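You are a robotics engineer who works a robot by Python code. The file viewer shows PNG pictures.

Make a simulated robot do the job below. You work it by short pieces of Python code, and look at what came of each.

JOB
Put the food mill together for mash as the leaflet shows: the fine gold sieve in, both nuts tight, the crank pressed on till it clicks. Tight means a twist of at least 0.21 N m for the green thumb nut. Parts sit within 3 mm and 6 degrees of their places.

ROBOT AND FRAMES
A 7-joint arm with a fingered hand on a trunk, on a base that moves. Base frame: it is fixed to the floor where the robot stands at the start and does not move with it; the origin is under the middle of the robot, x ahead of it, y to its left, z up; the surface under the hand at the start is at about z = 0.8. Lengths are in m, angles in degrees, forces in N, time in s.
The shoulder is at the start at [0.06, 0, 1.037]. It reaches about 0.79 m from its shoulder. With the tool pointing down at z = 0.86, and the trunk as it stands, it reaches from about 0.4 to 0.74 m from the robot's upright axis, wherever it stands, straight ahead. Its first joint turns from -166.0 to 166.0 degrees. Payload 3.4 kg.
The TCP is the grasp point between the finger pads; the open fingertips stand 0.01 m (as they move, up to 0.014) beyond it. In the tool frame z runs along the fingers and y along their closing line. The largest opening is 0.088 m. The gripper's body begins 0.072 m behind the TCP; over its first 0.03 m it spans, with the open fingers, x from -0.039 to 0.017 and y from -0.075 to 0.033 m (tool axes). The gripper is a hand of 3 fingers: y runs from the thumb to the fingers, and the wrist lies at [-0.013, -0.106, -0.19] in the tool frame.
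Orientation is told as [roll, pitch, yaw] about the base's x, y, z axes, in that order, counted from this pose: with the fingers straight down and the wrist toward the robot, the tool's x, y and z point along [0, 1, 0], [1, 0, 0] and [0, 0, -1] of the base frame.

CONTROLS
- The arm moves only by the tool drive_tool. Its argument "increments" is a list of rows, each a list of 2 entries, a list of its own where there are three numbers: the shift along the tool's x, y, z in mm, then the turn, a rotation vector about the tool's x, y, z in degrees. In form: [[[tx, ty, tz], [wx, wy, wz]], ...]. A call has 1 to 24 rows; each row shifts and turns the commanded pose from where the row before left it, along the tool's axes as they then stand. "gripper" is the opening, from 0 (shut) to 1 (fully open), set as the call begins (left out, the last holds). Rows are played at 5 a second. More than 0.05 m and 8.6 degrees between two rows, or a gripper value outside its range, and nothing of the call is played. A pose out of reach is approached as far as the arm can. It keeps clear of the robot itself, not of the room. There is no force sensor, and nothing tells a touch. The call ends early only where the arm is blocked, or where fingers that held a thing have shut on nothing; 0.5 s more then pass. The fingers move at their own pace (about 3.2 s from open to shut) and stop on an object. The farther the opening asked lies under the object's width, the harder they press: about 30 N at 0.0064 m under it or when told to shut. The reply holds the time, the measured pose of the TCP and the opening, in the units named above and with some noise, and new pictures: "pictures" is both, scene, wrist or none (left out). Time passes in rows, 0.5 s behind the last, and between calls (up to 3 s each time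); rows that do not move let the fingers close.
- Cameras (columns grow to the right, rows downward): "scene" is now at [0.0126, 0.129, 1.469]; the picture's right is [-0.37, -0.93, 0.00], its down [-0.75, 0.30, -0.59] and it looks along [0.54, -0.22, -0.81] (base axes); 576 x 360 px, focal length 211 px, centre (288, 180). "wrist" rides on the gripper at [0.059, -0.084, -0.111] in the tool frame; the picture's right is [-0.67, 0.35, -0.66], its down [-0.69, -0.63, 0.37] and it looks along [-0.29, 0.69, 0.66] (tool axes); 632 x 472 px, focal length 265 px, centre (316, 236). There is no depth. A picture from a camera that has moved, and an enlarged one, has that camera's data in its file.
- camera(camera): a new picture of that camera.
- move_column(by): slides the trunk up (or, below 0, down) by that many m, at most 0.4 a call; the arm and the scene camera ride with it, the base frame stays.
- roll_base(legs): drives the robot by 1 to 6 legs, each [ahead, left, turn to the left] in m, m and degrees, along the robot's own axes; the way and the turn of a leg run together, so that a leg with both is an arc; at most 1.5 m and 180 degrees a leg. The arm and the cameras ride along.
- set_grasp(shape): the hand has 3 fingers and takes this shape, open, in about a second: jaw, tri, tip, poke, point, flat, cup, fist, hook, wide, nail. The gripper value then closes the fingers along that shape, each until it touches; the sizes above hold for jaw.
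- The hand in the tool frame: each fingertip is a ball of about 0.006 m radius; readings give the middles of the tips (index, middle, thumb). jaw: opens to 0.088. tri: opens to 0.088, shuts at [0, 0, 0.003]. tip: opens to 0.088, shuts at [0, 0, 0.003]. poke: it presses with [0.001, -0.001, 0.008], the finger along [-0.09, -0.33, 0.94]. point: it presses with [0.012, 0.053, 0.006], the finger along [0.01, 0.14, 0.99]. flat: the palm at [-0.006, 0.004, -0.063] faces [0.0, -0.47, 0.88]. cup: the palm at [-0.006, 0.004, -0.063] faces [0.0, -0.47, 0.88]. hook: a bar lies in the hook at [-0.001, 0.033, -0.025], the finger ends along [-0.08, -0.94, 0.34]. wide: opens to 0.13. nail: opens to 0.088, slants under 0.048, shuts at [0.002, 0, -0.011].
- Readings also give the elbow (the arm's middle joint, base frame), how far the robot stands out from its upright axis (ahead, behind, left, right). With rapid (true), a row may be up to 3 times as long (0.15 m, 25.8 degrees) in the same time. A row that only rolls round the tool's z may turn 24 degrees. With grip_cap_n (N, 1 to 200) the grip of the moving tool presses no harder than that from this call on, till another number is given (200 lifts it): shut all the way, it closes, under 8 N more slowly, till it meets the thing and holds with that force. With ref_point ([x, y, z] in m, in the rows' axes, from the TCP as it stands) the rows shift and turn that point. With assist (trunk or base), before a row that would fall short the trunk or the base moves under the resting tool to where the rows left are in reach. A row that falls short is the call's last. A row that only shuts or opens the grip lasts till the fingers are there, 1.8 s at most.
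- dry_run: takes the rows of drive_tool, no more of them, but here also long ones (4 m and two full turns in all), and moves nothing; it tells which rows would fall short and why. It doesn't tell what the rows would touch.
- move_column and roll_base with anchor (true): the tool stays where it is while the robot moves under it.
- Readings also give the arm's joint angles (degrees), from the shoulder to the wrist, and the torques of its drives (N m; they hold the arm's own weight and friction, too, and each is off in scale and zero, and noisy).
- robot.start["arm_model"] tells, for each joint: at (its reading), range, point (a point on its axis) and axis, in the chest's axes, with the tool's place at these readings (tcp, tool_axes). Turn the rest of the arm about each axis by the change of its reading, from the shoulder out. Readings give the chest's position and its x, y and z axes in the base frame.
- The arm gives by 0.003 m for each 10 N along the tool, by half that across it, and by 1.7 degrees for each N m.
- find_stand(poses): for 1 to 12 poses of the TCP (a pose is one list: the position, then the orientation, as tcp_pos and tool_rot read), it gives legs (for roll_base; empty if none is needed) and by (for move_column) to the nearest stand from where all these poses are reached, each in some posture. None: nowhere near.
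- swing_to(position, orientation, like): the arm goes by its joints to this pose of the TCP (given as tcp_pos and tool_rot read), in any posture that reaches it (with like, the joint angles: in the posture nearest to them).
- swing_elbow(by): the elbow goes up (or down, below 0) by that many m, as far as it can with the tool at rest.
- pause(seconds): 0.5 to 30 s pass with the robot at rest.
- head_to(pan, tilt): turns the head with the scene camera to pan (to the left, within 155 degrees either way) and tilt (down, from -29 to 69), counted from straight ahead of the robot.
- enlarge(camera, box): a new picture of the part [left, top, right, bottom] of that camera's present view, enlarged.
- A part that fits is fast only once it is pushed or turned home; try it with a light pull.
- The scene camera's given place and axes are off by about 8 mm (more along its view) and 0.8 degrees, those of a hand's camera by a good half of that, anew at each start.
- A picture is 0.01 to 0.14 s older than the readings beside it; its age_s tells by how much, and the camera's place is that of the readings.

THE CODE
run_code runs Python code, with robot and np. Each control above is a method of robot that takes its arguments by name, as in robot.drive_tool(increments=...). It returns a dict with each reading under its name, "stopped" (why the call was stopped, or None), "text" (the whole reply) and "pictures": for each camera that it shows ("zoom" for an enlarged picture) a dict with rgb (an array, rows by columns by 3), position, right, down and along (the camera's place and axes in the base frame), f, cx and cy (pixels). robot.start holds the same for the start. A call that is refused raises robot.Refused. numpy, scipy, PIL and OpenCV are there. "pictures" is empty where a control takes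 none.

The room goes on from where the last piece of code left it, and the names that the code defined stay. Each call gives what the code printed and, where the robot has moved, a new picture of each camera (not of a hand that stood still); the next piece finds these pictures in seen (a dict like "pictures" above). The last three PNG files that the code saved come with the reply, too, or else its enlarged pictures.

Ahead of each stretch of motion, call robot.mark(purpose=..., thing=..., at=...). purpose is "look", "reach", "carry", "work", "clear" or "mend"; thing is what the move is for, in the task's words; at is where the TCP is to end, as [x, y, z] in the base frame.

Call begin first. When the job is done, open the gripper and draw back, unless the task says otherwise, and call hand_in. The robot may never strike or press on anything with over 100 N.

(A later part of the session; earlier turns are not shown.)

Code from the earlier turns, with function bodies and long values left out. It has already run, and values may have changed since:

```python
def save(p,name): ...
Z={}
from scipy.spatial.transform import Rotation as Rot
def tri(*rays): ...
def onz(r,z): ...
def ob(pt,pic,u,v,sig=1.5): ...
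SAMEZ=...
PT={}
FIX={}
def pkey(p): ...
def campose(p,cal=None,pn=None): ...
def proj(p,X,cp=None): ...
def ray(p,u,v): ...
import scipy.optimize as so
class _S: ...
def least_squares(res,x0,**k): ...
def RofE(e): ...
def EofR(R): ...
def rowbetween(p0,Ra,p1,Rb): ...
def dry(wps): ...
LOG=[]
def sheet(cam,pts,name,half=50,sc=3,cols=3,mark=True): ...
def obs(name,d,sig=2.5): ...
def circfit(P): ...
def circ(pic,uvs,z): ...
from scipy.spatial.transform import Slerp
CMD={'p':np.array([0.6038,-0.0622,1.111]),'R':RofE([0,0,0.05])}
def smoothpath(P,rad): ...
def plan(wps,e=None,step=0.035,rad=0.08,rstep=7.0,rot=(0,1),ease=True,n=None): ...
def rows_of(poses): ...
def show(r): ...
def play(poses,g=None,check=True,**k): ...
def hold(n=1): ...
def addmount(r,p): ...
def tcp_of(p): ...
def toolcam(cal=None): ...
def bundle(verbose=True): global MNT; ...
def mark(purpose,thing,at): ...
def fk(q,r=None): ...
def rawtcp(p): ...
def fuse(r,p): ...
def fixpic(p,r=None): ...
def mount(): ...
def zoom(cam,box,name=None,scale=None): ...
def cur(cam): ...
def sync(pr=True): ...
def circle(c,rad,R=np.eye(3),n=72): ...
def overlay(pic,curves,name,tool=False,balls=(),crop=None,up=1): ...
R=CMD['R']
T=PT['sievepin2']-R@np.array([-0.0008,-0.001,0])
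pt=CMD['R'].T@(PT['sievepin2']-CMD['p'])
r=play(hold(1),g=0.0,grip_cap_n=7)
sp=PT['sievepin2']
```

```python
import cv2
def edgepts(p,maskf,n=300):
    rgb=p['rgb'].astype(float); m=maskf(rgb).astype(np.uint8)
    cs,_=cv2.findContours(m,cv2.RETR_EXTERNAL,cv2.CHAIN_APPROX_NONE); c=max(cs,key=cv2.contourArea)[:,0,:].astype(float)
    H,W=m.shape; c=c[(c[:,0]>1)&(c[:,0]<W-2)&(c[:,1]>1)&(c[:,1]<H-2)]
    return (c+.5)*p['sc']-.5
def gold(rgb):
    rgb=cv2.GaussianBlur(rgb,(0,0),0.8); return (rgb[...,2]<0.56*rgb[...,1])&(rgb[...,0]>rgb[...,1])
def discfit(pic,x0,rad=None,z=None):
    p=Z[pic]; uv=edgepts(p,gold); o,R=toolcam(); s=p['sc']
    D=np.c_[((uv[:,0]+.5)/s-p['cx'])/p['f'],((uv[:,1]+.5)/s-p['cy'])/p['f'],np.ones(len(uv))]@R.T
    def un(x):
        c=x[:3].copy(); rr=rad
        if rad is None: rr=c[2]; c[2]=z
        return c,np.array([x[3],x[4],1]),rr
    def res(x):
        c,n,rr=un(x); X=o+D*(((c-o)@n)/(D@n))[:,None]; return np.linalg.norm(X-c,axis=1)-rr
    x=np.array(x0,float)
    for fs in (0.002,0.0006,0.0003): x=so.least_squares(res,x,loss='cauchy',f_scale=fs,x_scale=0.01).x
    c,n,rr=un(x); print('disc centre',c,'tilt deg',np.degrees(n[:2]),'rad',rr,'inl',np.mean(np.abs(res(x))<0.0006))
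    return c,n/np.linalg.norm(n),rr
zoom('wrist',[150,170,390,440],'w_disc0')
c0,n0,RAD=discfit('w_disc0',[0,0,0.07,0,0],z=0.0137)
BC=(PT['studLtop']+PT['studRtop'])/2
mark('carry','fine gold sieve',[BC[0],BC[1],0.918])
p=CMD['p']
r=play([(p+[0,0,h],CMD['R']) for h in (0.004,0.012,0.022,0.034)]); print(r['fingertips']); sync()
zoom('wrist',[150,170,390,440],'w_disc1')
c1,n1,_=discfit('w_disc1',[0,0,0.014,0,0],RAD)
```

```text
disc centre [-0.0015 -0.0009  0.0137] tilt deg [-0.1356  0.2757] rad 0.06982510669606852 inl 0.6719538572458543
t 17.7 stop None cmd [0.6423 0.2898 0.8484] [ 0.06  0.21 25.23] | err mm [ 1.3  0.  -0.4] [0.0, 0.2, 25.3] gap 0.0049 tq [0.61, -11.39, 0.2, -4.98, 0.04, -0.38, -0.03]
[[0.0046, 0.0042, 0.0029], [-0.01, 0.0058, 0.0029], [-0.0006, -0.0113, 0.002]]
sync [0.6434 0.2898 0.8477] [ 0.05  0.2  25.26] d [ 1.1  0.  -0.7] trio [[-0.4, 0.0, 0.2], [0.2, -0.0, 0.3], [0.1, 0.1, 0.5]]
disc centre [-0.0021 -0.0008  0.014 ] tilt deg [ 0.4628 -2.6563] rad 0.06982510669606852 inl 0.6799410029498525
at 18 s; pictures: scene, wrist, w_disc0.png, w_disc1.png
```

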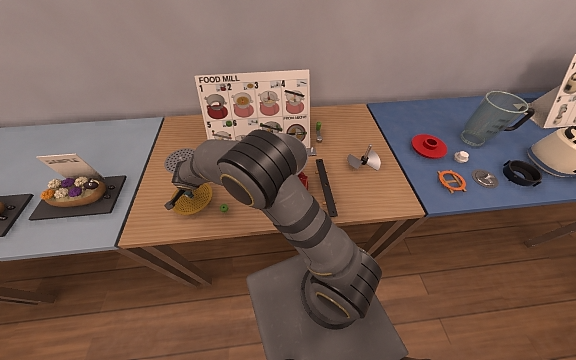

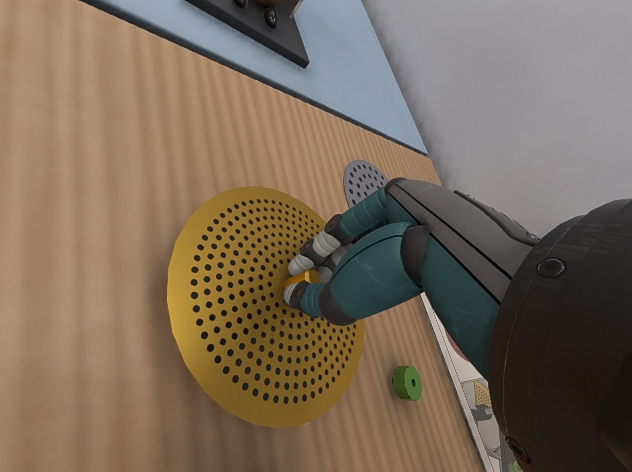

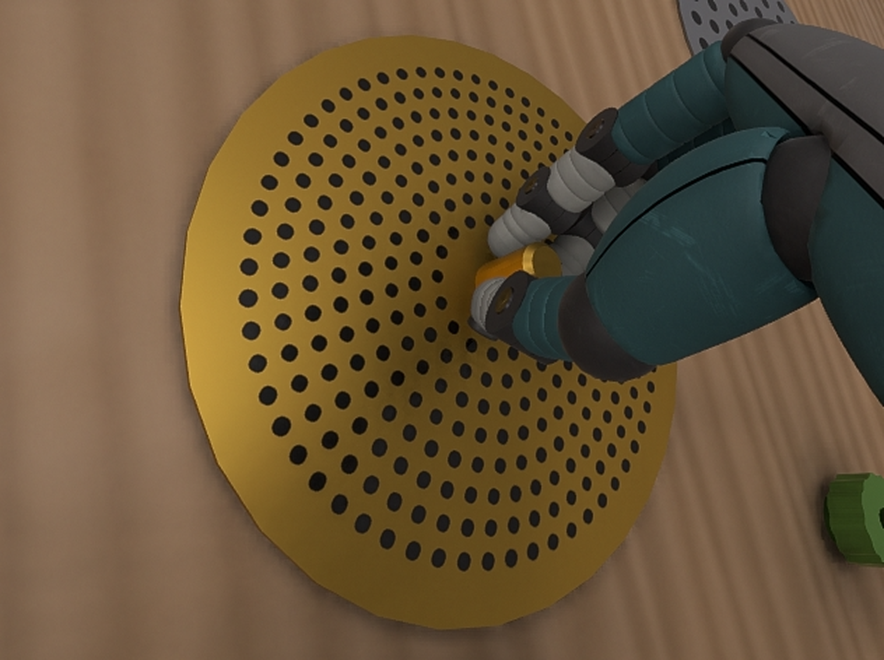

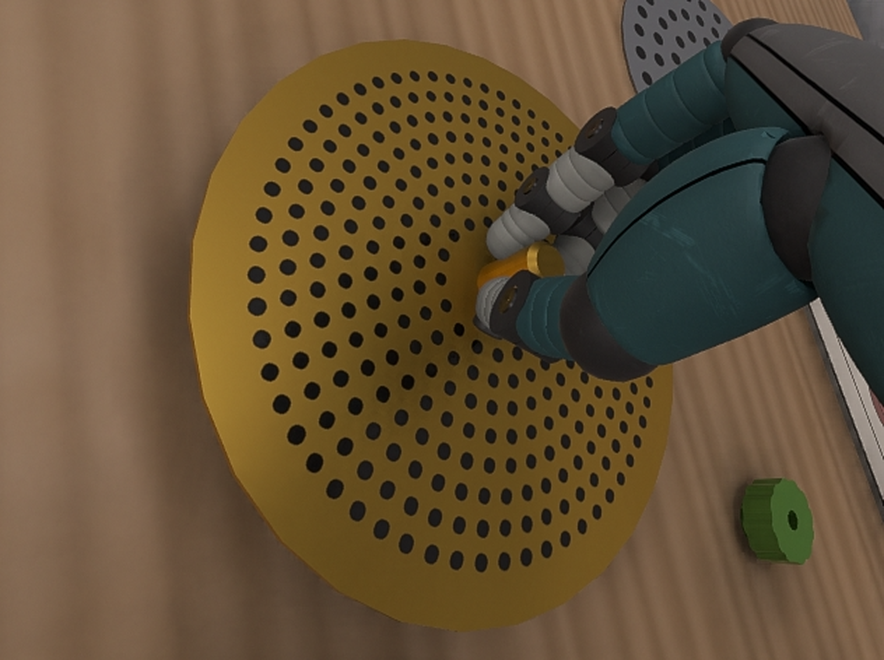

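```python
p=CMD['p']; R=RofE([0,0,0]); T=BC-R@np.array([c1[0],c1[1],0])
r=play(plan([[p[0],p[1],1.045],[T[0],T[1],1.045],[T[0],T[1],0.945]],[0,0,0],rad=0.075,step=0.032,rot=(0.15,0.85)))
print(r['fingertips']); sync()
zoom('wrist',[100,120,420,460],'w_disc2')
c2,n2,_=discfit('w_disc2',[0,0,0.014,0,0],RAD)
sheet('wrist',['studLtop','studRtop','nutB','greypin','leafBLi','tabLcorner'],'w9',half=150,sc=1)
sheet('scene',['studLtop','studRtop','nutA'],'s9')
```

```text
t 22.1 stop None cmd [ 0.5972 -0.0082  0.945 ] [-0.  0.  0.] | err mm [-0.6 -1.6 -0.1] [0.2, -0.7, -0.1] gap 0.0036 tq [0.23, -5.27, 0.04, -5.21, 0.04, -0.56, 0.05]
[[0.0051, 0.0053, 0.0035], [-0.0091, 0.0073, 0.0036], [-0.0006, -0.0113, 0.002]]
sync [ 0.5959 -0.0094  0.9456] [ 0.14 -0.61 -0.11] d [-1.4 -1.1  0.6] trio [[-0.7, 0.6, 0.6], [0.7, -0.4, -0.7], [-0.0, -1.0, 0.5]]
disc centre [-0.0016 -0.0009  0.0138] tilt deg [ 1.9483 -2.9952] rad 0.06982510669606852 inl 0.59375
w9 studLtop [150.4 150.4]
w9 studRtop [450.4 150.5]
w9 nutB [749.7 149.8]
w9 leafBLi [150.5 450.3]
w9 tabLcorner [449.9 450.2]
s9 studLtop [151.7 151.5]
s9 studRtop [452.  150.9]
s9 nutA [751.2 151.8]
at 22 s; pictures: scene, wrist, w_disc2.png, w9.png, s9.png
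```

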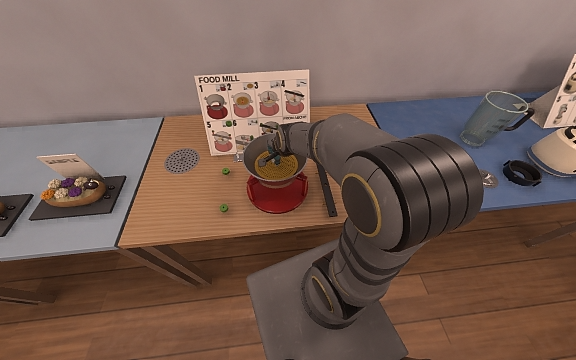

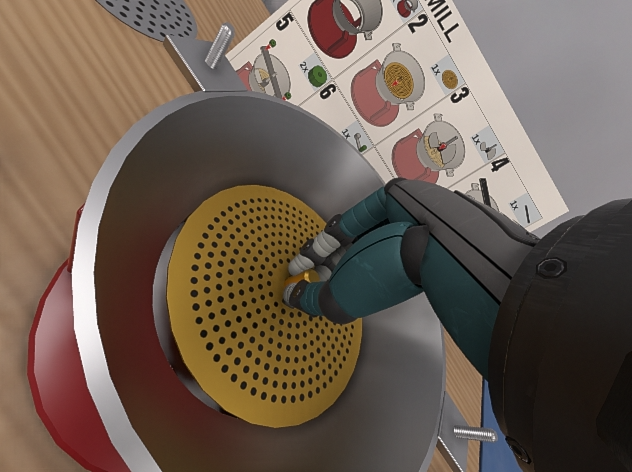

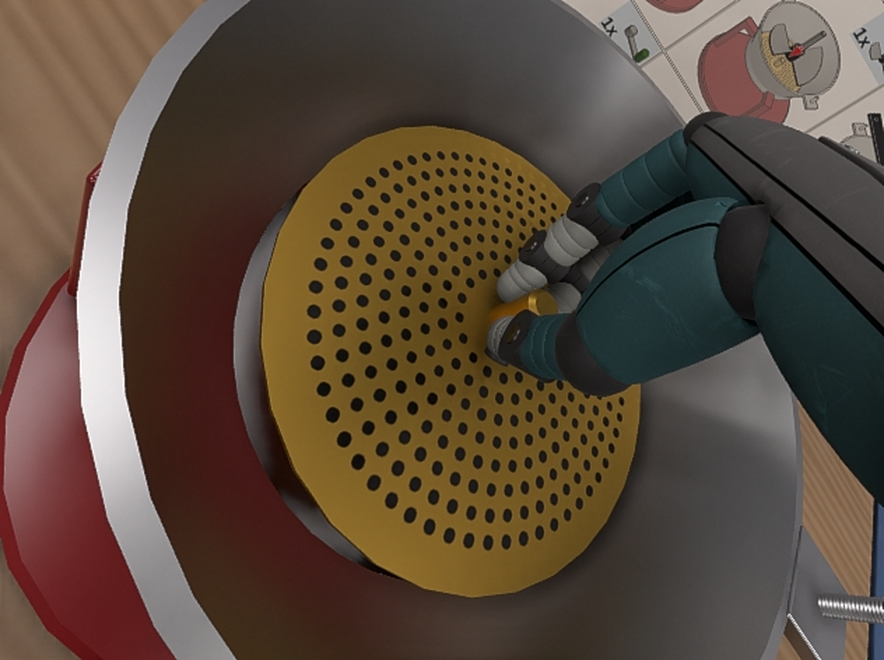

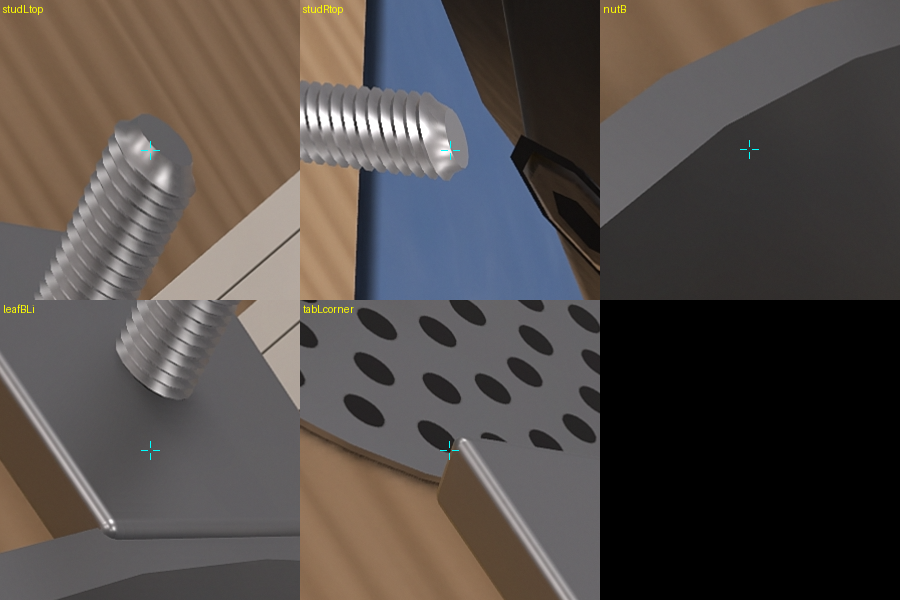

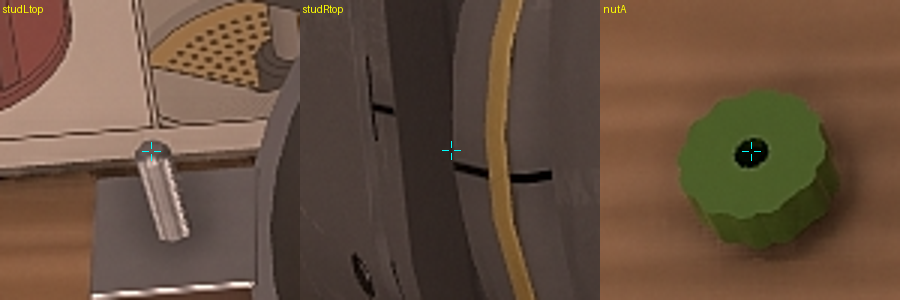

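```python
obs('w9',{'studLtop':(165,140),'studRtop':(456,139),'tabLcorner':(463,440,4)},2)
bundle(['studLtop','studRtop','tabLcorner']); sync()
BC=(PT['studLtop']+PT['studRtop'])/2; print(BC, np.linalg.norm(PT['studLtop']-PT['studRtop']),np.linalg.norm(PT['barnear']-PT['barfar']))
for z in (0.90,0.904,0.908):
    print(z,circ('s_bowl2',[(460,297),(637,430),(345,334),(580,330),(290,440)],z), circ('w_bowl',[(277,390),(385,289),(555,450),(450,555),(325,498),(500,333)],z),circ('w_bowl2',[(122,380),(305,222),(453,345),(270,502),(170,274),(400,455)],z))
for z in (0.91,0.914,0.918):
    print(z,circ('s_bowl2',[(460,259),(666,420),(259,425),(320,310),(600,303)],z),circ('w_bowl2',[(83,385),(305,195),(480,340),(260,531)],z))
```

```text
cost 17.3 126
{'scene': array([-0.0027, -0.0007,  0.0144,  0.0042, -0.005 , -0.0034]), 'wrist': array([ 0.0019,  0.0031, -0.0052, -0.003 ,  0.0037, -0.0029])} [0.0016 0.0016 0.0016 0.0022 0.0021 0.0016 0.0005 0.0005 0.0017 0.002
 0.0016 0.0013]
studLtop [0.6267 0.0996 0.995 ] [0.0014 0.0006 0.0014]
studRtop [ 0.566  -0.1202  0.9949] [0.0013 0.0008 0.0014]
tabLcorner [0.6172 0.1159 0.9748] [0.0016 0.0007 0.0015]
sync [ 0.5953 -0.0094  0.9452] [ 0.13 -0.6  -0.11] d [-0.6 -0.1 -0.4] trio [[-0.2, 0.6, 1.0], [1.3, -0.4, -0.3], [0.6, -1.0, 0.8]]
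[ 0.5964 -0.0103  0.995 ] 0.22799513734073423 0.22751622161920532
0.9 (array([ 0.5991, -0.0108]), np.float64(0.0614), 0.0005) (array([ 0.5995, -0.0105]), np.float64(0.0613), 0.0008) (array([ 0.5973, -0.0102]), np.float64(0.0616), 0.0005)
0.904 (array([ 0.596 , -0.0099]), np.float64(0.0609), 0.0005) (array([ 0.5967, -0.0103]), np.float64(0.0605), 0.0008) (array([ 0.5963, -0.0101]), np.float64(0.0608), 0.0005)
0.908 (array([ 0.5929, -0.009 ]), np.float64(0.0605), 0.0005) (array([ 0.594 , -0.0101]), np.float64(0.0597), 0.0008) (array([ 0.5953, -0.0101]), np.float64(0.06), 0.0005)
0.91 (array([ 0.5983, -0.0107]), np.float64(0.0708), 0.0013) (array([ 0.5973, -0.0102]), np.float64(0.0714), 0.0)
0.914 (array([ 0.5951, -0.0097]), np.float64(0.0703), 0.0012) (array([ 0.5963, -0.0102]), np.float64(0.0705), 0.0)
0.918 (array([ 0.5919, -0.0088]), np.float64(0.0698), 0.0012) (array([ 0.5952, -0.0101]), np.float64(0.0696), 0.0)
at 22 s; pictures: none, as the robot has not moved
```

```python
def align(R,n):
    a=R@n; b=np.array([0,0,-1.]); v=np.cross(a,b); s=np.linalg.norm(v)
    return Rot.from_rotvec(v/s*np.arctan2(s,a@b)).as_matrix()@R if s>1e-9 else R
c2,n2,_=discfit('w_disc2',[0,0,0.014,0,0],RAD)
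R=align(CMD['R'],n2); T=np.array([BC[0],BC[1],0.9058])-R@c2; print(T,EofR(R))
poses=[(CMD['p']*0.5+0.5*(T+[0,0,0.017]),Slerp([0,1],Rot.from_matrix([CMD['R'],R]))(0.5).as_matrix())]+[(T+[0,0,h],R) for h in (0.017,0.012,0.008,0.004,0.0015,0)]
r=play(poses); print(r['fingertips']); sync()
zoom('wrist',[100,120,420,460],'w_disc3')
c3,n3,_=discfit('w_disc3',[0,0,0.014,0,0],RAD); print(CMD['p']+CMD['R']@c3, np.degrees(CMD['R']@n3))
```

```text
disc centre [-0.0015 -0.0012  0.0135] tilt deg [ 1.8774 -2.9488] rad 0.06982510669606852 inl 0.59375
[ 0.5969 -0.0084  0.9193] [-1.8768 -2.9446 -0.0488]
t 24.8 stop None cmd [ 0.5969 -0.0084  0.9193] [-1.88 -2.94 -0.05] | err mm [ 0.3  0.4 -0.4] [-2.0, -2.6, -0.2] gap 0.004 tq [0.05, -5.12, 0.42, -5.11, 0.13, -0.73, 0.08]
[[0.0045, 0.0049, 0.0028], [-0.0093, 0.0051, 0.0038], [0.0, -0.0106, 0.0014]]
sync [ 0.5971 -0.0078  0.919 ] [-1.97 -2.57 -0.21] d [ 0.2  0.5 -0.3] trio [[-0.2, 0.2, 0.3], [0.1, -0.2, -0.1], [0.4, 0.0, -0.8]]
disc centre [ 0.0106 -0.0051  0.0029] tilt deg [-0.2002 -6.3147] rad 0.06982510669606852 inl 0.2770745428973277
[0.5922 0.0026 0.9156] [ -3.731   -2.1459 -57.1339]
at 25 s; pictures: scene, wrist, w_disc3.png
```

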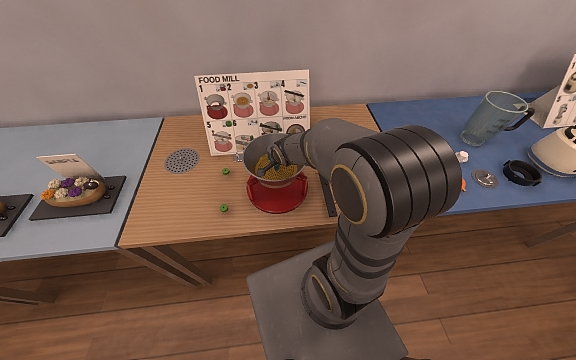

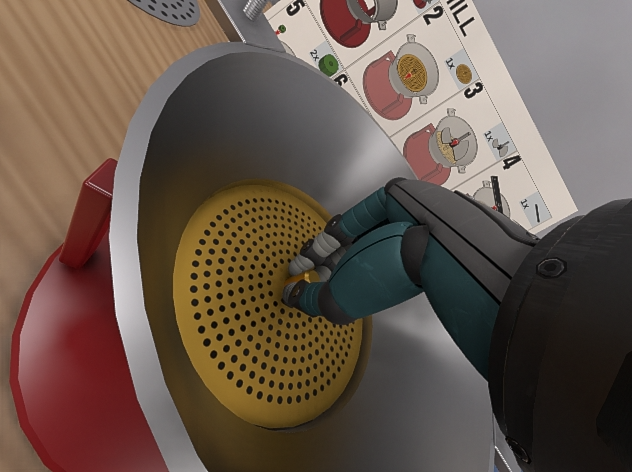

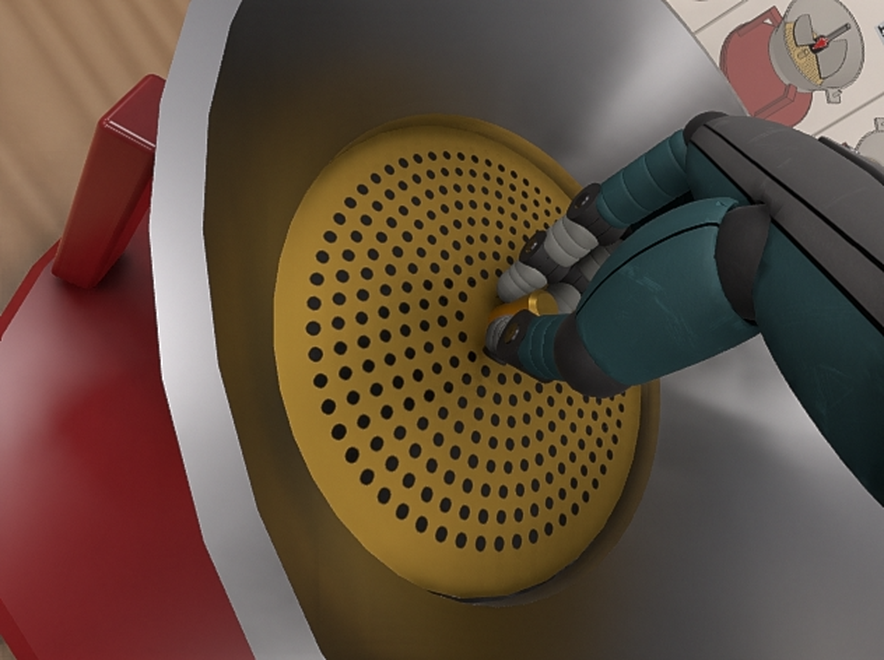

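```python
mark('clear','fine gold sieve',CMD['p']+[0,0,0.085])
p=CMD['p']
r=play(hold(3)+plan([p+[0,0,0.085]],[0,0,-10],step=0.03,rot=(0.2,1)),g=0.34)
sync()
PT['pin']=np.array([BC[0],BC[1],0.9258])
sheet('wrist',['pin','studLtop','studRtop','nutB','greypin','leafBLi'],'w10',half=75,sc=2)
zoom('wrist',[60,170,360,440],'w_seat')
zoom('scene',[228,125,324,185],'s_seat')
```

```text
t 27.9 stop None cmd [ 0.5971 -0.0078  1.004 ] [  0.   0. -10.] | err mm [1.1 0.7 0.3] [0.1, -0.2, -10.0] gap 0.0278 tq [0.33, -4.33, 0.21, -5.36, -0.06, -0.34, 0.05]
sync [ 0.5976 -0.0072  1.004 ] [ 0.07 -0.1  -9.99] d [0.5 0.6 0. ] trio [[-0.7, -0.1, -0.2], [0.6, 0.1, 0.3], [0.7, -0.1, -0.5]]
w10 pin [150.5 150.3]
w10 studLtop [450.  151.5]
w10 studRtop [750.1 150.8]
w10 nutB [150.7 450.1]
w10 leafBLi [450.7 450.1]
at 28 s; pictures: scene, wrist, w10.png, w_seat.png, s_seat.png
```

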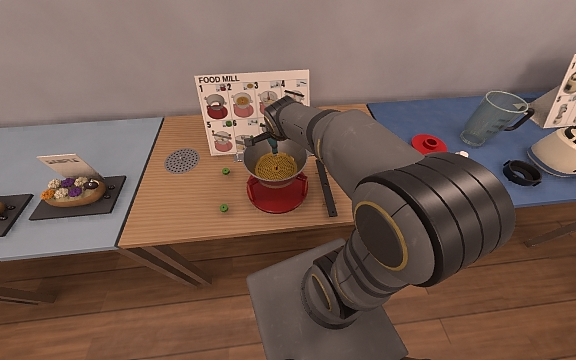

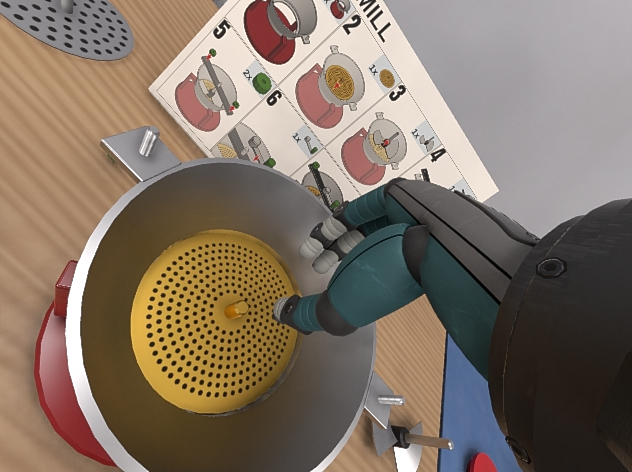

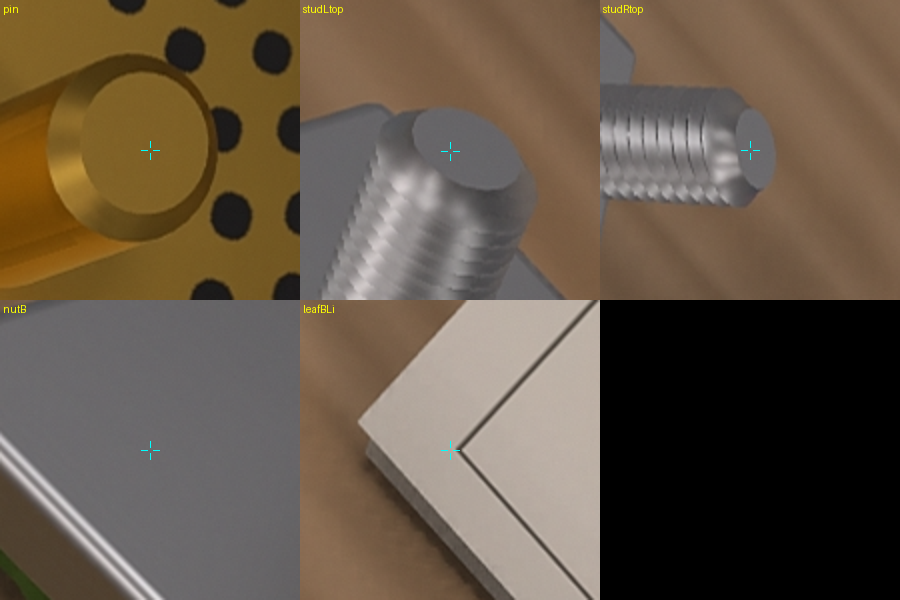

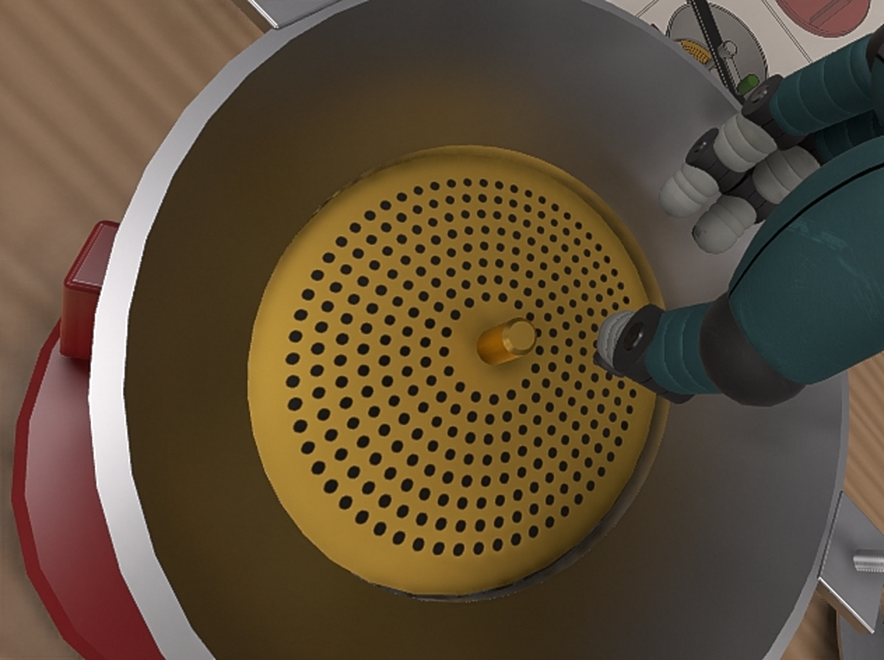

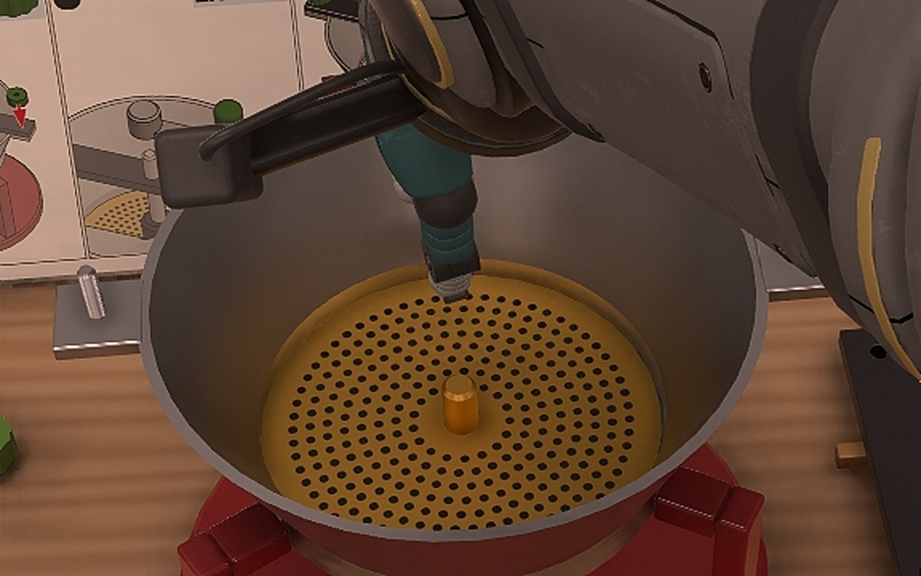

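```python
obs('w10',{'pin':(144,142),'studLtop':(467,149),'studRtop':(756,150),'leafBLi':(459,450)},2.5)
ob('pin','s_seat',459,384,1.5); ob('studLtop','s_seat',86,272,2); ob('barfar','s_seat',879,351,2)
bundle(['pin','studLtop','studRtop','shafttop'])
def holes(pic):
    p=Z[pic]; rgb=p['rgb'].astype(float); m=(rgb[...,0]<62).astype(np.uint8); n,l,st,c=cv2.connectedComponentsWithStats(m)
    g=gold(rgb); out=[]
    for i in range(1,n):
        if 6<st[i,4]<200:
            ring=(cv2.dilate((l==i).astype(np.uint8),np.ones((7,7)))>0)&(l!=i)
            if g[ring].mean()>0.8 and rgb[...,0][ring].mean()>85: out.append(c[i])
    return (np.array(out)+.5)*p['sc']-.5
def ringfit(pic,c,rad=None):
    rs=[ray(pic,*uv) for uv in holes(pic)]; o=rs[0][0]; D=np.array([r[1] for r in rs])
    rr=np.array([np.linalg.norm(onz(r,c[2])-c) for r in rs]); D=D[(rr>0.0555)&(rr<0.062)]
    def res(x):
        cc=np.array([x[0],x[1],c[2] if rad is None else x[2]]); n=np.array([x[3],x[4],1]); X=o+D*(((cc-o)@n)/(D@n))[:,None]
        return np.linalg.norm(X-cc,axis=1)-(x[2] if rad is None else rad)
    s=so.least_squares(res,[c[0],c[1],0.058 if rad is None else c[2],0,0],loss='cauchy',f_scale=0.0003,x_scale=.01); print(len(D),s.x[:3],np.degrees(s.x[3:]),np.std(res(s.x))); return s.x
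x=ringfit('w_disc0',PT['sievepin2']-[0,0,0.02]); HR=x[2]
x=ringfit('w_seat',PT['pin']-[0,0,0.02],HR)
sheet('wrist',['shafttop','bladetip1'],'w11',half=75,sc=2)
```

```text
cost 18.7 137
{'scene': array([-0.0026, -0.0006,  0.0142,  0.0044, -0.0051, -0.0035]), 'wrist': array([ 0.0019,  0.0032, -0.0054, -0.0026,  0.0039, -0.0032])} [0.0015 0.0016 0.0015 0.0021 0.002  0.0016 0.0005 0.0005 0.0015 0.002
 0.0016 0.0013]
pin [ 0.5963 -0.0094  0.9259] [0.0014 0.001  0.0023]
shafttop [ 0.5799 -0.3774  0.8998] [0.0024 0.0032 0.0033]
studLtop [0.6267 0.0995 0.9952] [0.0012 0.0006 0.0012]
studRtop [ 0.566  -0.1203  0.9951] [0.0011 0.0008 0.0012]
48 [0.6424 0.2879 0.0592] [ 0.0093 -0.0049] 3.66280987640906e-05
56 [ 0.5968 -0.0099  0.9048] [0.0144 0.0019] 4.666371144292743e-05
w11 shafttop [150.2 149.6]
w11 bladetip1 [450.2 150.7]
at 28 s; pictures: w11.png
```

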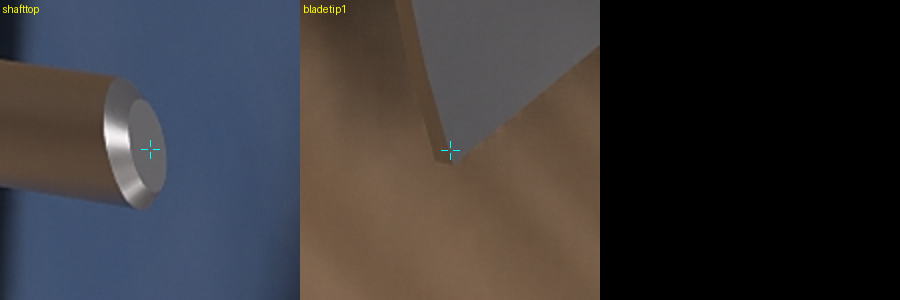

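```python
PIN=np.array([x[0],x[1],x[2]+0.02])
obs('w11',{'shafttop':(148,146),'bladetip1':(451,164,5)},2)
bundle(['shafttop']); sync()
R=RofE([0,0,-45]); T=PT['shafttop']-R@np.array([-0.001,-0.0012,-0.007])
mark('reach','blade',T)
r=play(plan([[0.595,-0.05,1.035],[T[0],T[1],1.02],T+[0,0,0.025]],[0,0,-45],step=0.038,rad=0.09,rot=(0,0.85)))
sync()
sheet('wrist',['shafttop','bladetip1','bladetip2','bladetip3','crankhub','barfar'],'w12',half=150,sc=1)
```

```text
cost 19.0 141
{'scene': array([-0.0026, -0.0006,  0.0142,  0.0044, -0.0051, -0.0035]), 'wrist': array([ 0.0019,  0.0032, -0.0054, -0.0026,  0.0039, -0.0032])} [0.0015 0.0016 0.0014 0.0021 0.002  0.0015 0.0005 0.0005 0.0015 0.0019
 0.0016 0.0013]
shafttop [ 0.5803 -0.378   0.8993] [0.0014 0.0015 0.0017]
sync [ 0.5974 -0.007   1.0039] [ 0.06 -0.1  -9.96] d [-0.2  0.3 -0.2] trio [[-0.5, -0.4, -0.0], [0.8, -0.1, 0.4], [0.9, -0.3, -0.3]]
t 31.2 stop None cmd [ 0.5818 -0.3781  0.9173] [  0.   0. -45.] | err mm [-0.1  0.4  0.3] [-0.3, 0.1, -44.9] gap 0.0278 tq [0.67, -9.07, -0.8, -4.63, 0.16, -0.48, -0.02]
sync [ 0.5822 -0.3782  0.9176] [ -0.29   0.11 -44.87] d [ 0.4 -0.1  0.3] trio [[0.5, -0.5, 0.2], [-0.5, 0.5, -0.0], [-0.0, 0.0, -1.0]]
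w12 shafttop [150.1 149.6]
w12 bladetip1 [449.7 149.8]
w12 bladetip2 [749.8 150.3]
w12 bladetip3 [150.3 449.9]
w12 crankhub [449.6 450. ]
at 31 s; pictures: scene, wrist, w12.png
```

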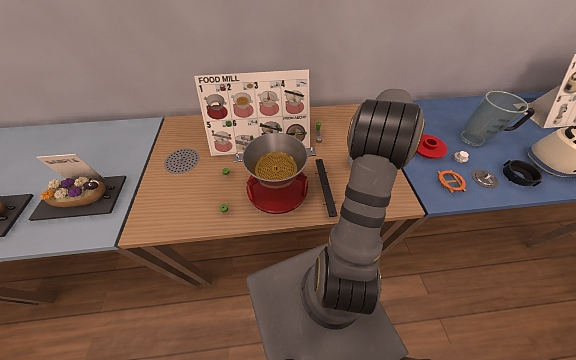

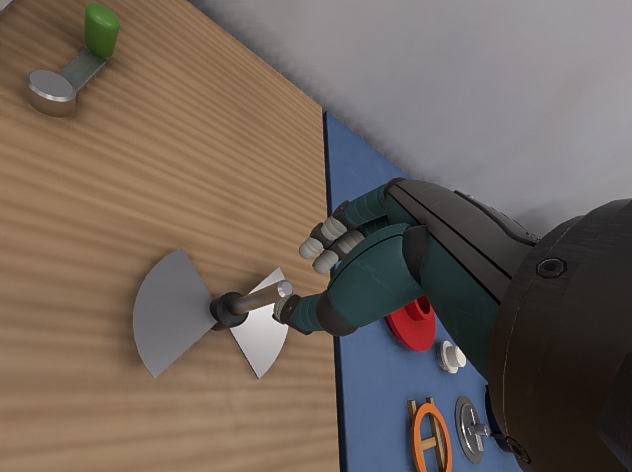

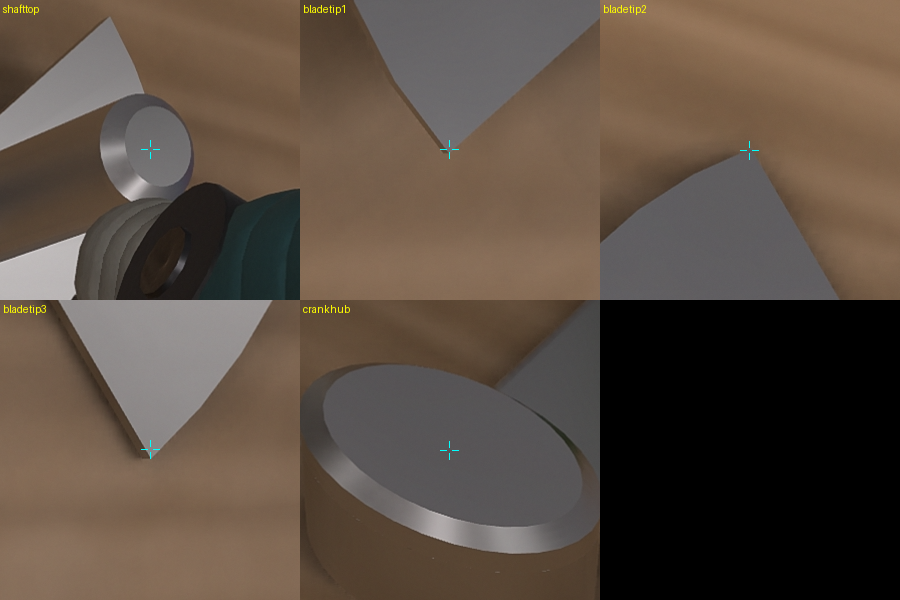

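```python
obs('w12',{'shafttop':(158,146),'bladetip1':(448,153,2),'bladetip2':(752,149,2),'bladetip3':(150,457,2),'crankhub':(454,446,2)},1.2)
ob('bladetip4','w12:shafttop',110,16,2); ob('bladetip4','s_blade',528,136,3); SAMEZ.append(['bladetip1','bladetip4'])
bundle(['shafttop','bladetip1','bladetip2','bladetip3','bladetip4','crankhub']); sync()
zoom('wrist',[0,0,160,125],'w_crank')
R=RofE([0,0,-45]); T=PT['shafttop']-R@np.array([-0.001,-0.0012,-0.007])
r=play(plan([T],[0,0,-45],step=0.012)); sync()
sheet('wrist',['shafttop','bladetip1','bladetip2','bladetip3','bladetip4','crankhub'],'w13',half=75,sc=2)
zoom('wrist',[130,230,340,390],'w_blade2')
```

```text
cost 20.9 153
{'scene': array([-0.0024, -0.0001,  0.0139,  0.0052, -0.0052, -0.0041]), 'wrist': array([ 0.0018,  0.0033, -0.0058, -0.0022,  0.0047, -0.0036])} [0.0013 0.0014 0.001  0.0018 0.0016 0.0013 0.0005 0.0005 0.0011 0.0015
 0.0013 0.0011]
bladetip1 [ 0.5459 -0.3223  0.8215] [0.0008 0.0009 0.0014]
bladetip2 [ 0.6405 -0.3518  0.8026] [0.001  0.0011 0.0016]
bladetip3 [ 0.5204 -0.4055  0.8026] [0.0008 0.0012 0.0016]
bladetip4 [ 0.6148 -0.4352  0.8215] [0.001  0.0013 0.0015]
crankhub [ 0.7586 -0.2665  0.8193] [0.0014 0.001  0.0017]
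shafttop [ 0.5803 -0.3782  0.8999] [0.0008 0.0012 0.0013]
sync [ 0.5822 -0.3781  0.9173] [ -0.29   0.11 -44.87] d [-0.   0.1 -0.3] trio [[0.5, -0.7, 0.5], [-0.5, 0.4, 0.3], [-0.0, -0.1, -0.6]]
t 32.4 stop None cmd [ 0.5818 -0.3783  0.8929] [  0.   0. -45.] | err mm [-1.3  0.1  0.6] [0.4, -0.2, -44.9] gap 0.0278 tq [0.6, -9.23, -0.59, -4.54, 0.18, -0.48, -0.02]
sync [ 0.5807 -0.3782  0.8933] [  0.42  -0.2  -44.87] d [-1.1  0.1  0.4] trio [[-0.0, 0.0, -0.2], [-0.2, 0.0, 0.2], [1.7, -0.2, -0.0]]
w13 shafttop [149.8 150.2]
w13 bladetip1 [451.3 151.4]
w13 bladetip2 [750.  149.8]
w13 bladetip3 [149.6 449.6]
w13 bladetip4 [450.3 450.1]
w13 crankhub [750.6 450.9]
at 32 s; pictures: scene, wrist, w_crank.png, w13.png, w_blade2.png
```

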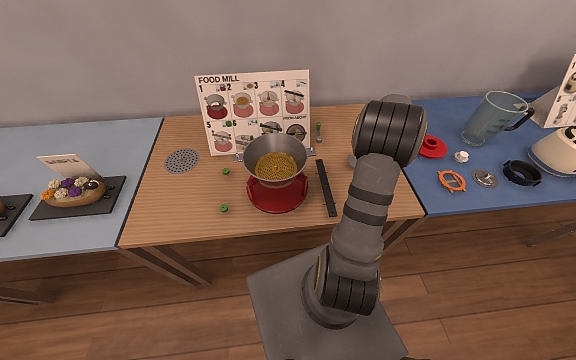

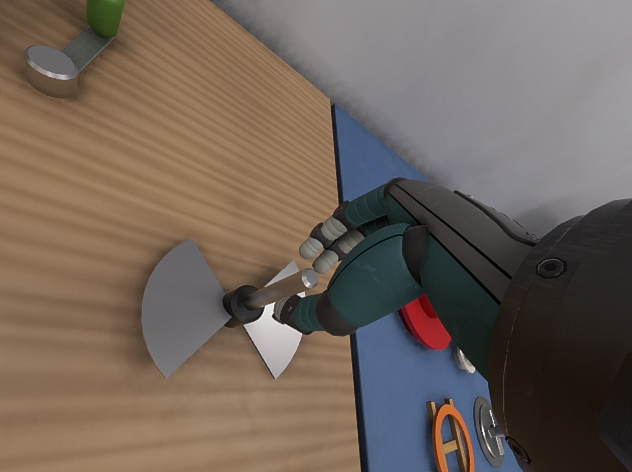

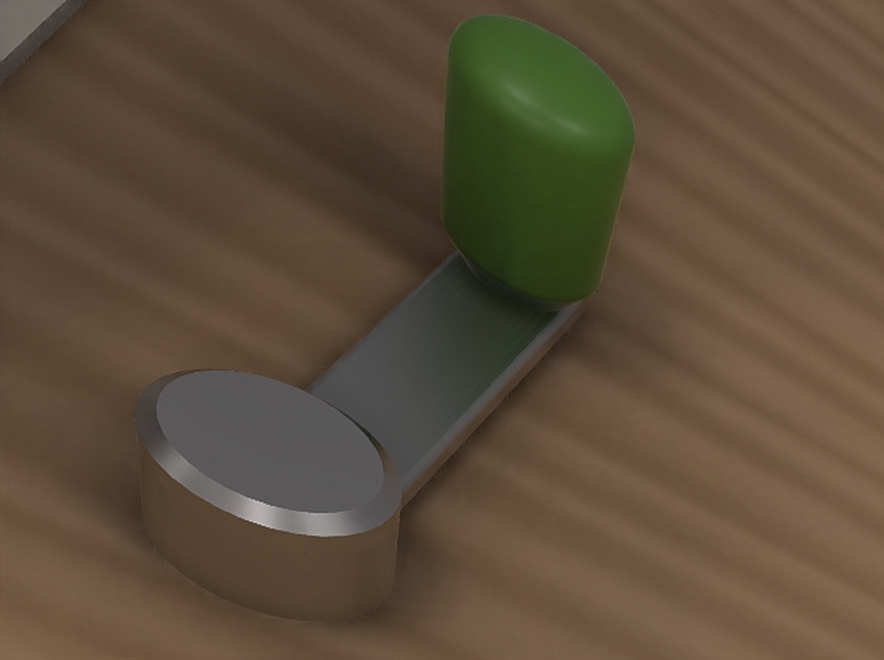

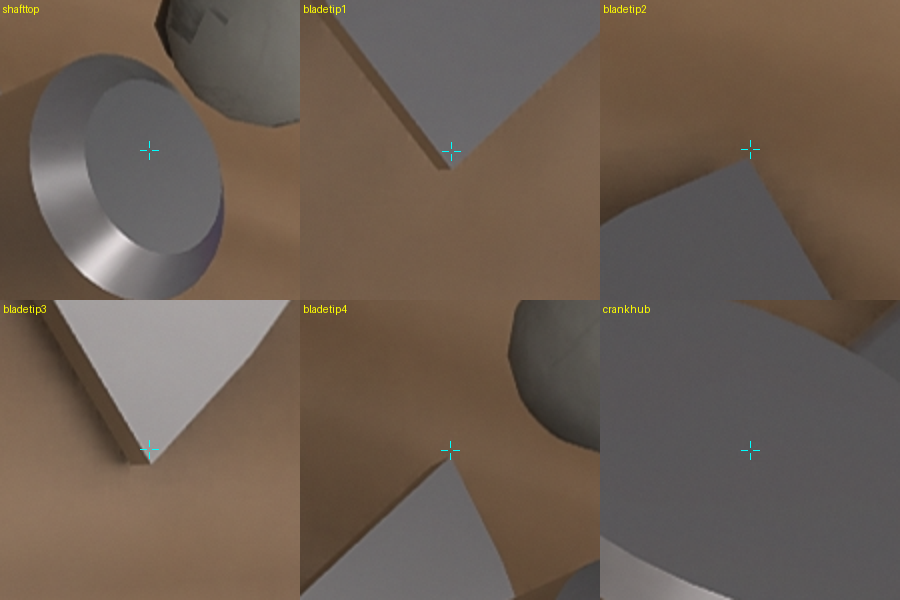

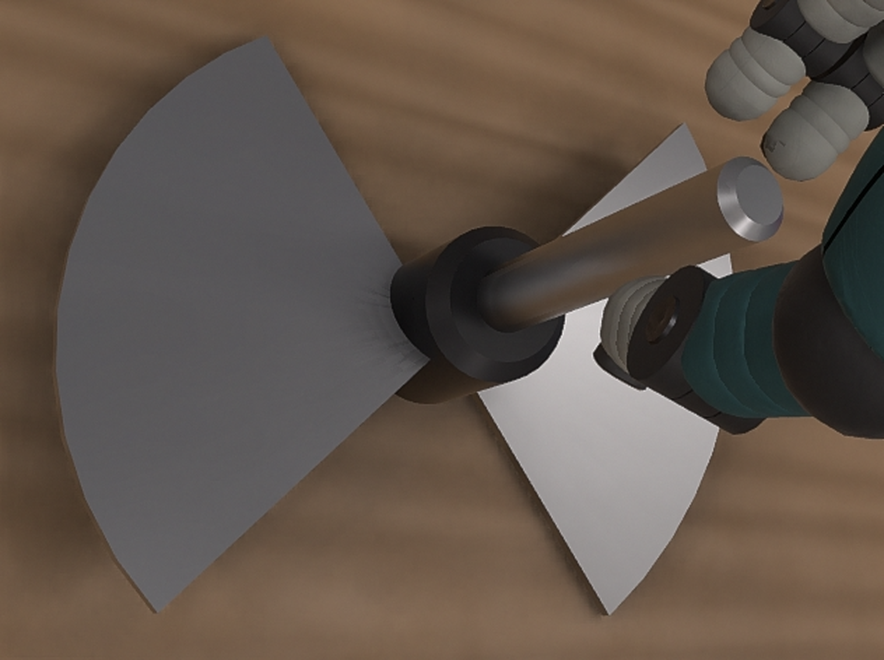

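```python
obs('w13',{'shafttop':(153,166),'bladetip1':(453,168),'bladetip2':(749,157),'bladetip3':(151,464),'bladetip4':(451,457)},2.5)
bundle(['shafttop']); sync()
pt=CMD['R'].T@(PT['shafttop']-CMD['p']); print('shaft in tool',pt)
if abs(pt[0]+0.001)<0.0007: ps=hold(1)
else: ps=[(CMD['p']+CMD['R']@np.array([pt[0]+0.001,pt[1]+0.001,0]),CMD['R'])]*2
r=play(ps,g=0.0,grip_cap_n=7); print(r['fingertips']); sync()
sheet('wrist',['shafttop','bladetip1','bladetip2','bladetip3','bladetip4'],'w14',half=150,sc=1)
```

```text
cost 21.9 163
{'scene': array([-0.0026, -0.0001,  0.0138,  0.0051, -0.0049, -0.0039]), 'wrist': array([ 0.0017,  0.0032, -0.006 , -0.0025,  0.0047, -0.0035])} [0.0013 0.0014 0.0009 0.0017 0.0015 0.0012 0.0005 0.0004 0.001  0.0014
 0.0013 0.001 ]
shafttop [ 0.5799 -0.3779  0.9001] [0.0007 0.0011 0.0013]
sync [ 0.5811 -0.3783  0.8933] [  0.42  -0.2  -44.87] d [ 0.4 -0.  -0. ] trio [[-0.4, 0.1, -0.2], [-0.6, 0.1, 0.2], [1.3, -0.2, -0.0]]
shaft in tool [-0.0006 -0.0011 -0.0068]
t 34.1 stop None cmd [ 0.5811 -0.3783  0.8933] [  0.42  -0.2  -44.87] | err mm [-0.6  0.3 -0.2] [0.4, -0.2, -44.9] gap 0.0045 tq [0.3, -10.07, -0.81, -4.97, 0.11, -0.45, 0.0]
[[0.0052, 0.0091, 0.0028], [-0.0095, 0.0068, 0.0042], [0.0004, -0.0088, 0.0014]]
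sync [ 0.5807 -0.378   0.8928] [  0.44  -0.16 -44.88] d [-0.4  0.3 -0.4] trio [[0.0, -0.0, -0.1], [-0.2, 0.0, 0.3], [1.1, 0.1, -1.2]]
w14 shafttop [150.3 149.6]
w14 bladetip1 [449.5 149.6]
w14 bladetip2 [749.9 150.4]
w14 bladetip3 [149.7 449.9]
w14 bladetip4 [450.3 449.7]
at 34 s; pictures: scene, wrist, w14.png
```

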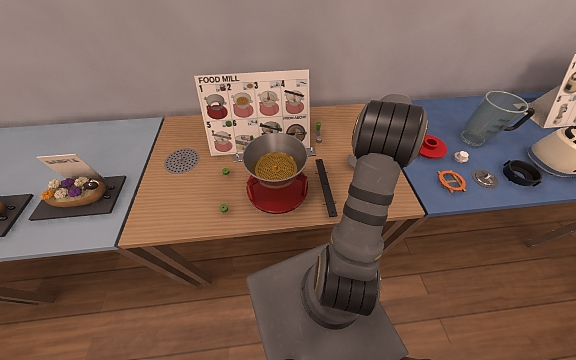

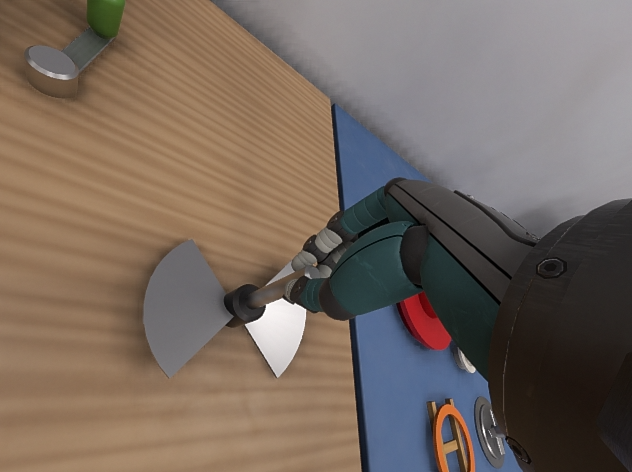

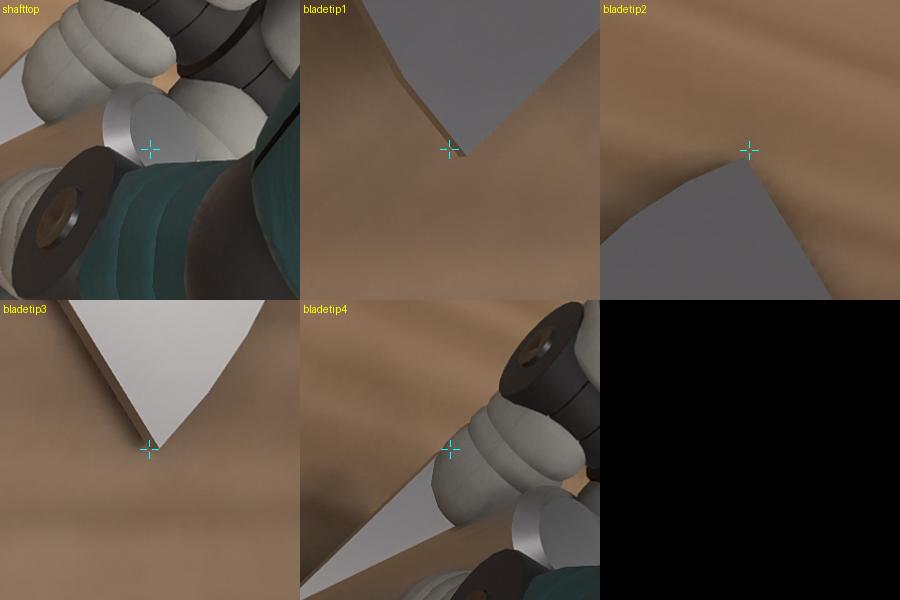

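```python
TZ=0.8003
B0=np.array([PT['shafttop'][0],PT['shafttop'][1],TZ]); BM={n:PT[n]-B0 for n in ['shafttop','bladetip1','bladetip2','bladetip3','bladetip4']}
BP=(CMD['R'].T@(B0-CMD['p']),CMD['R'].T.copy())   # blade pose in tool frame
mark('carry','blade',[PIN[0],PIN[1],0.998])
p=CMD['p']
r=play([(p+[0,0,h],CMD['R']) for h in (0.004,0.012,0.022,0.034)]); print(r['fingertips']); sync()
def inhand(M,P): return {n:CMD['p']+CMD['R']@(P[0]+P[1]@X) for n,X in M.items()}
sheet('wrist',inhand(BM,BP),'w15',half=150,sc=1)
```

```text
t 35.6 stop None cmd [ 0.5807 -0.378   0.9268] [  0.44  -0.16 -44.88] | err mm [ 0.1 -0.4 -0.2] [0.4, -0.2, -44.9] gap 0.0042 tq [-0.13, -10.39, -1.22, -5.16, 0.09, -0.44, 0.06]
[[0.0052, 0.0091, 0.0028], [-0.0103, 0.0061, 0.0028], [0.0004, -0.0088, 0.0014]]
sync [ 0.5807 -0.3782  0.9271] [  0.43  -0.13 -44.86] d [-0.  -0.2  0.2] trio [[-0.3, 0.3, 0.4], [0.1, -0.2, -0.5], [1.2, 0.0, -1.1]]
w15 shafttop [150.3 149.6]
w15 bladetip1 [449.5 149.6]
w15 bladetip2 [749.9 150.4]
w15 bladetip3 [149.7 449.9]
w15 bladetip4 [450.3 449.7]
at 36 s; pictures: scene, wrist, w15.png
```

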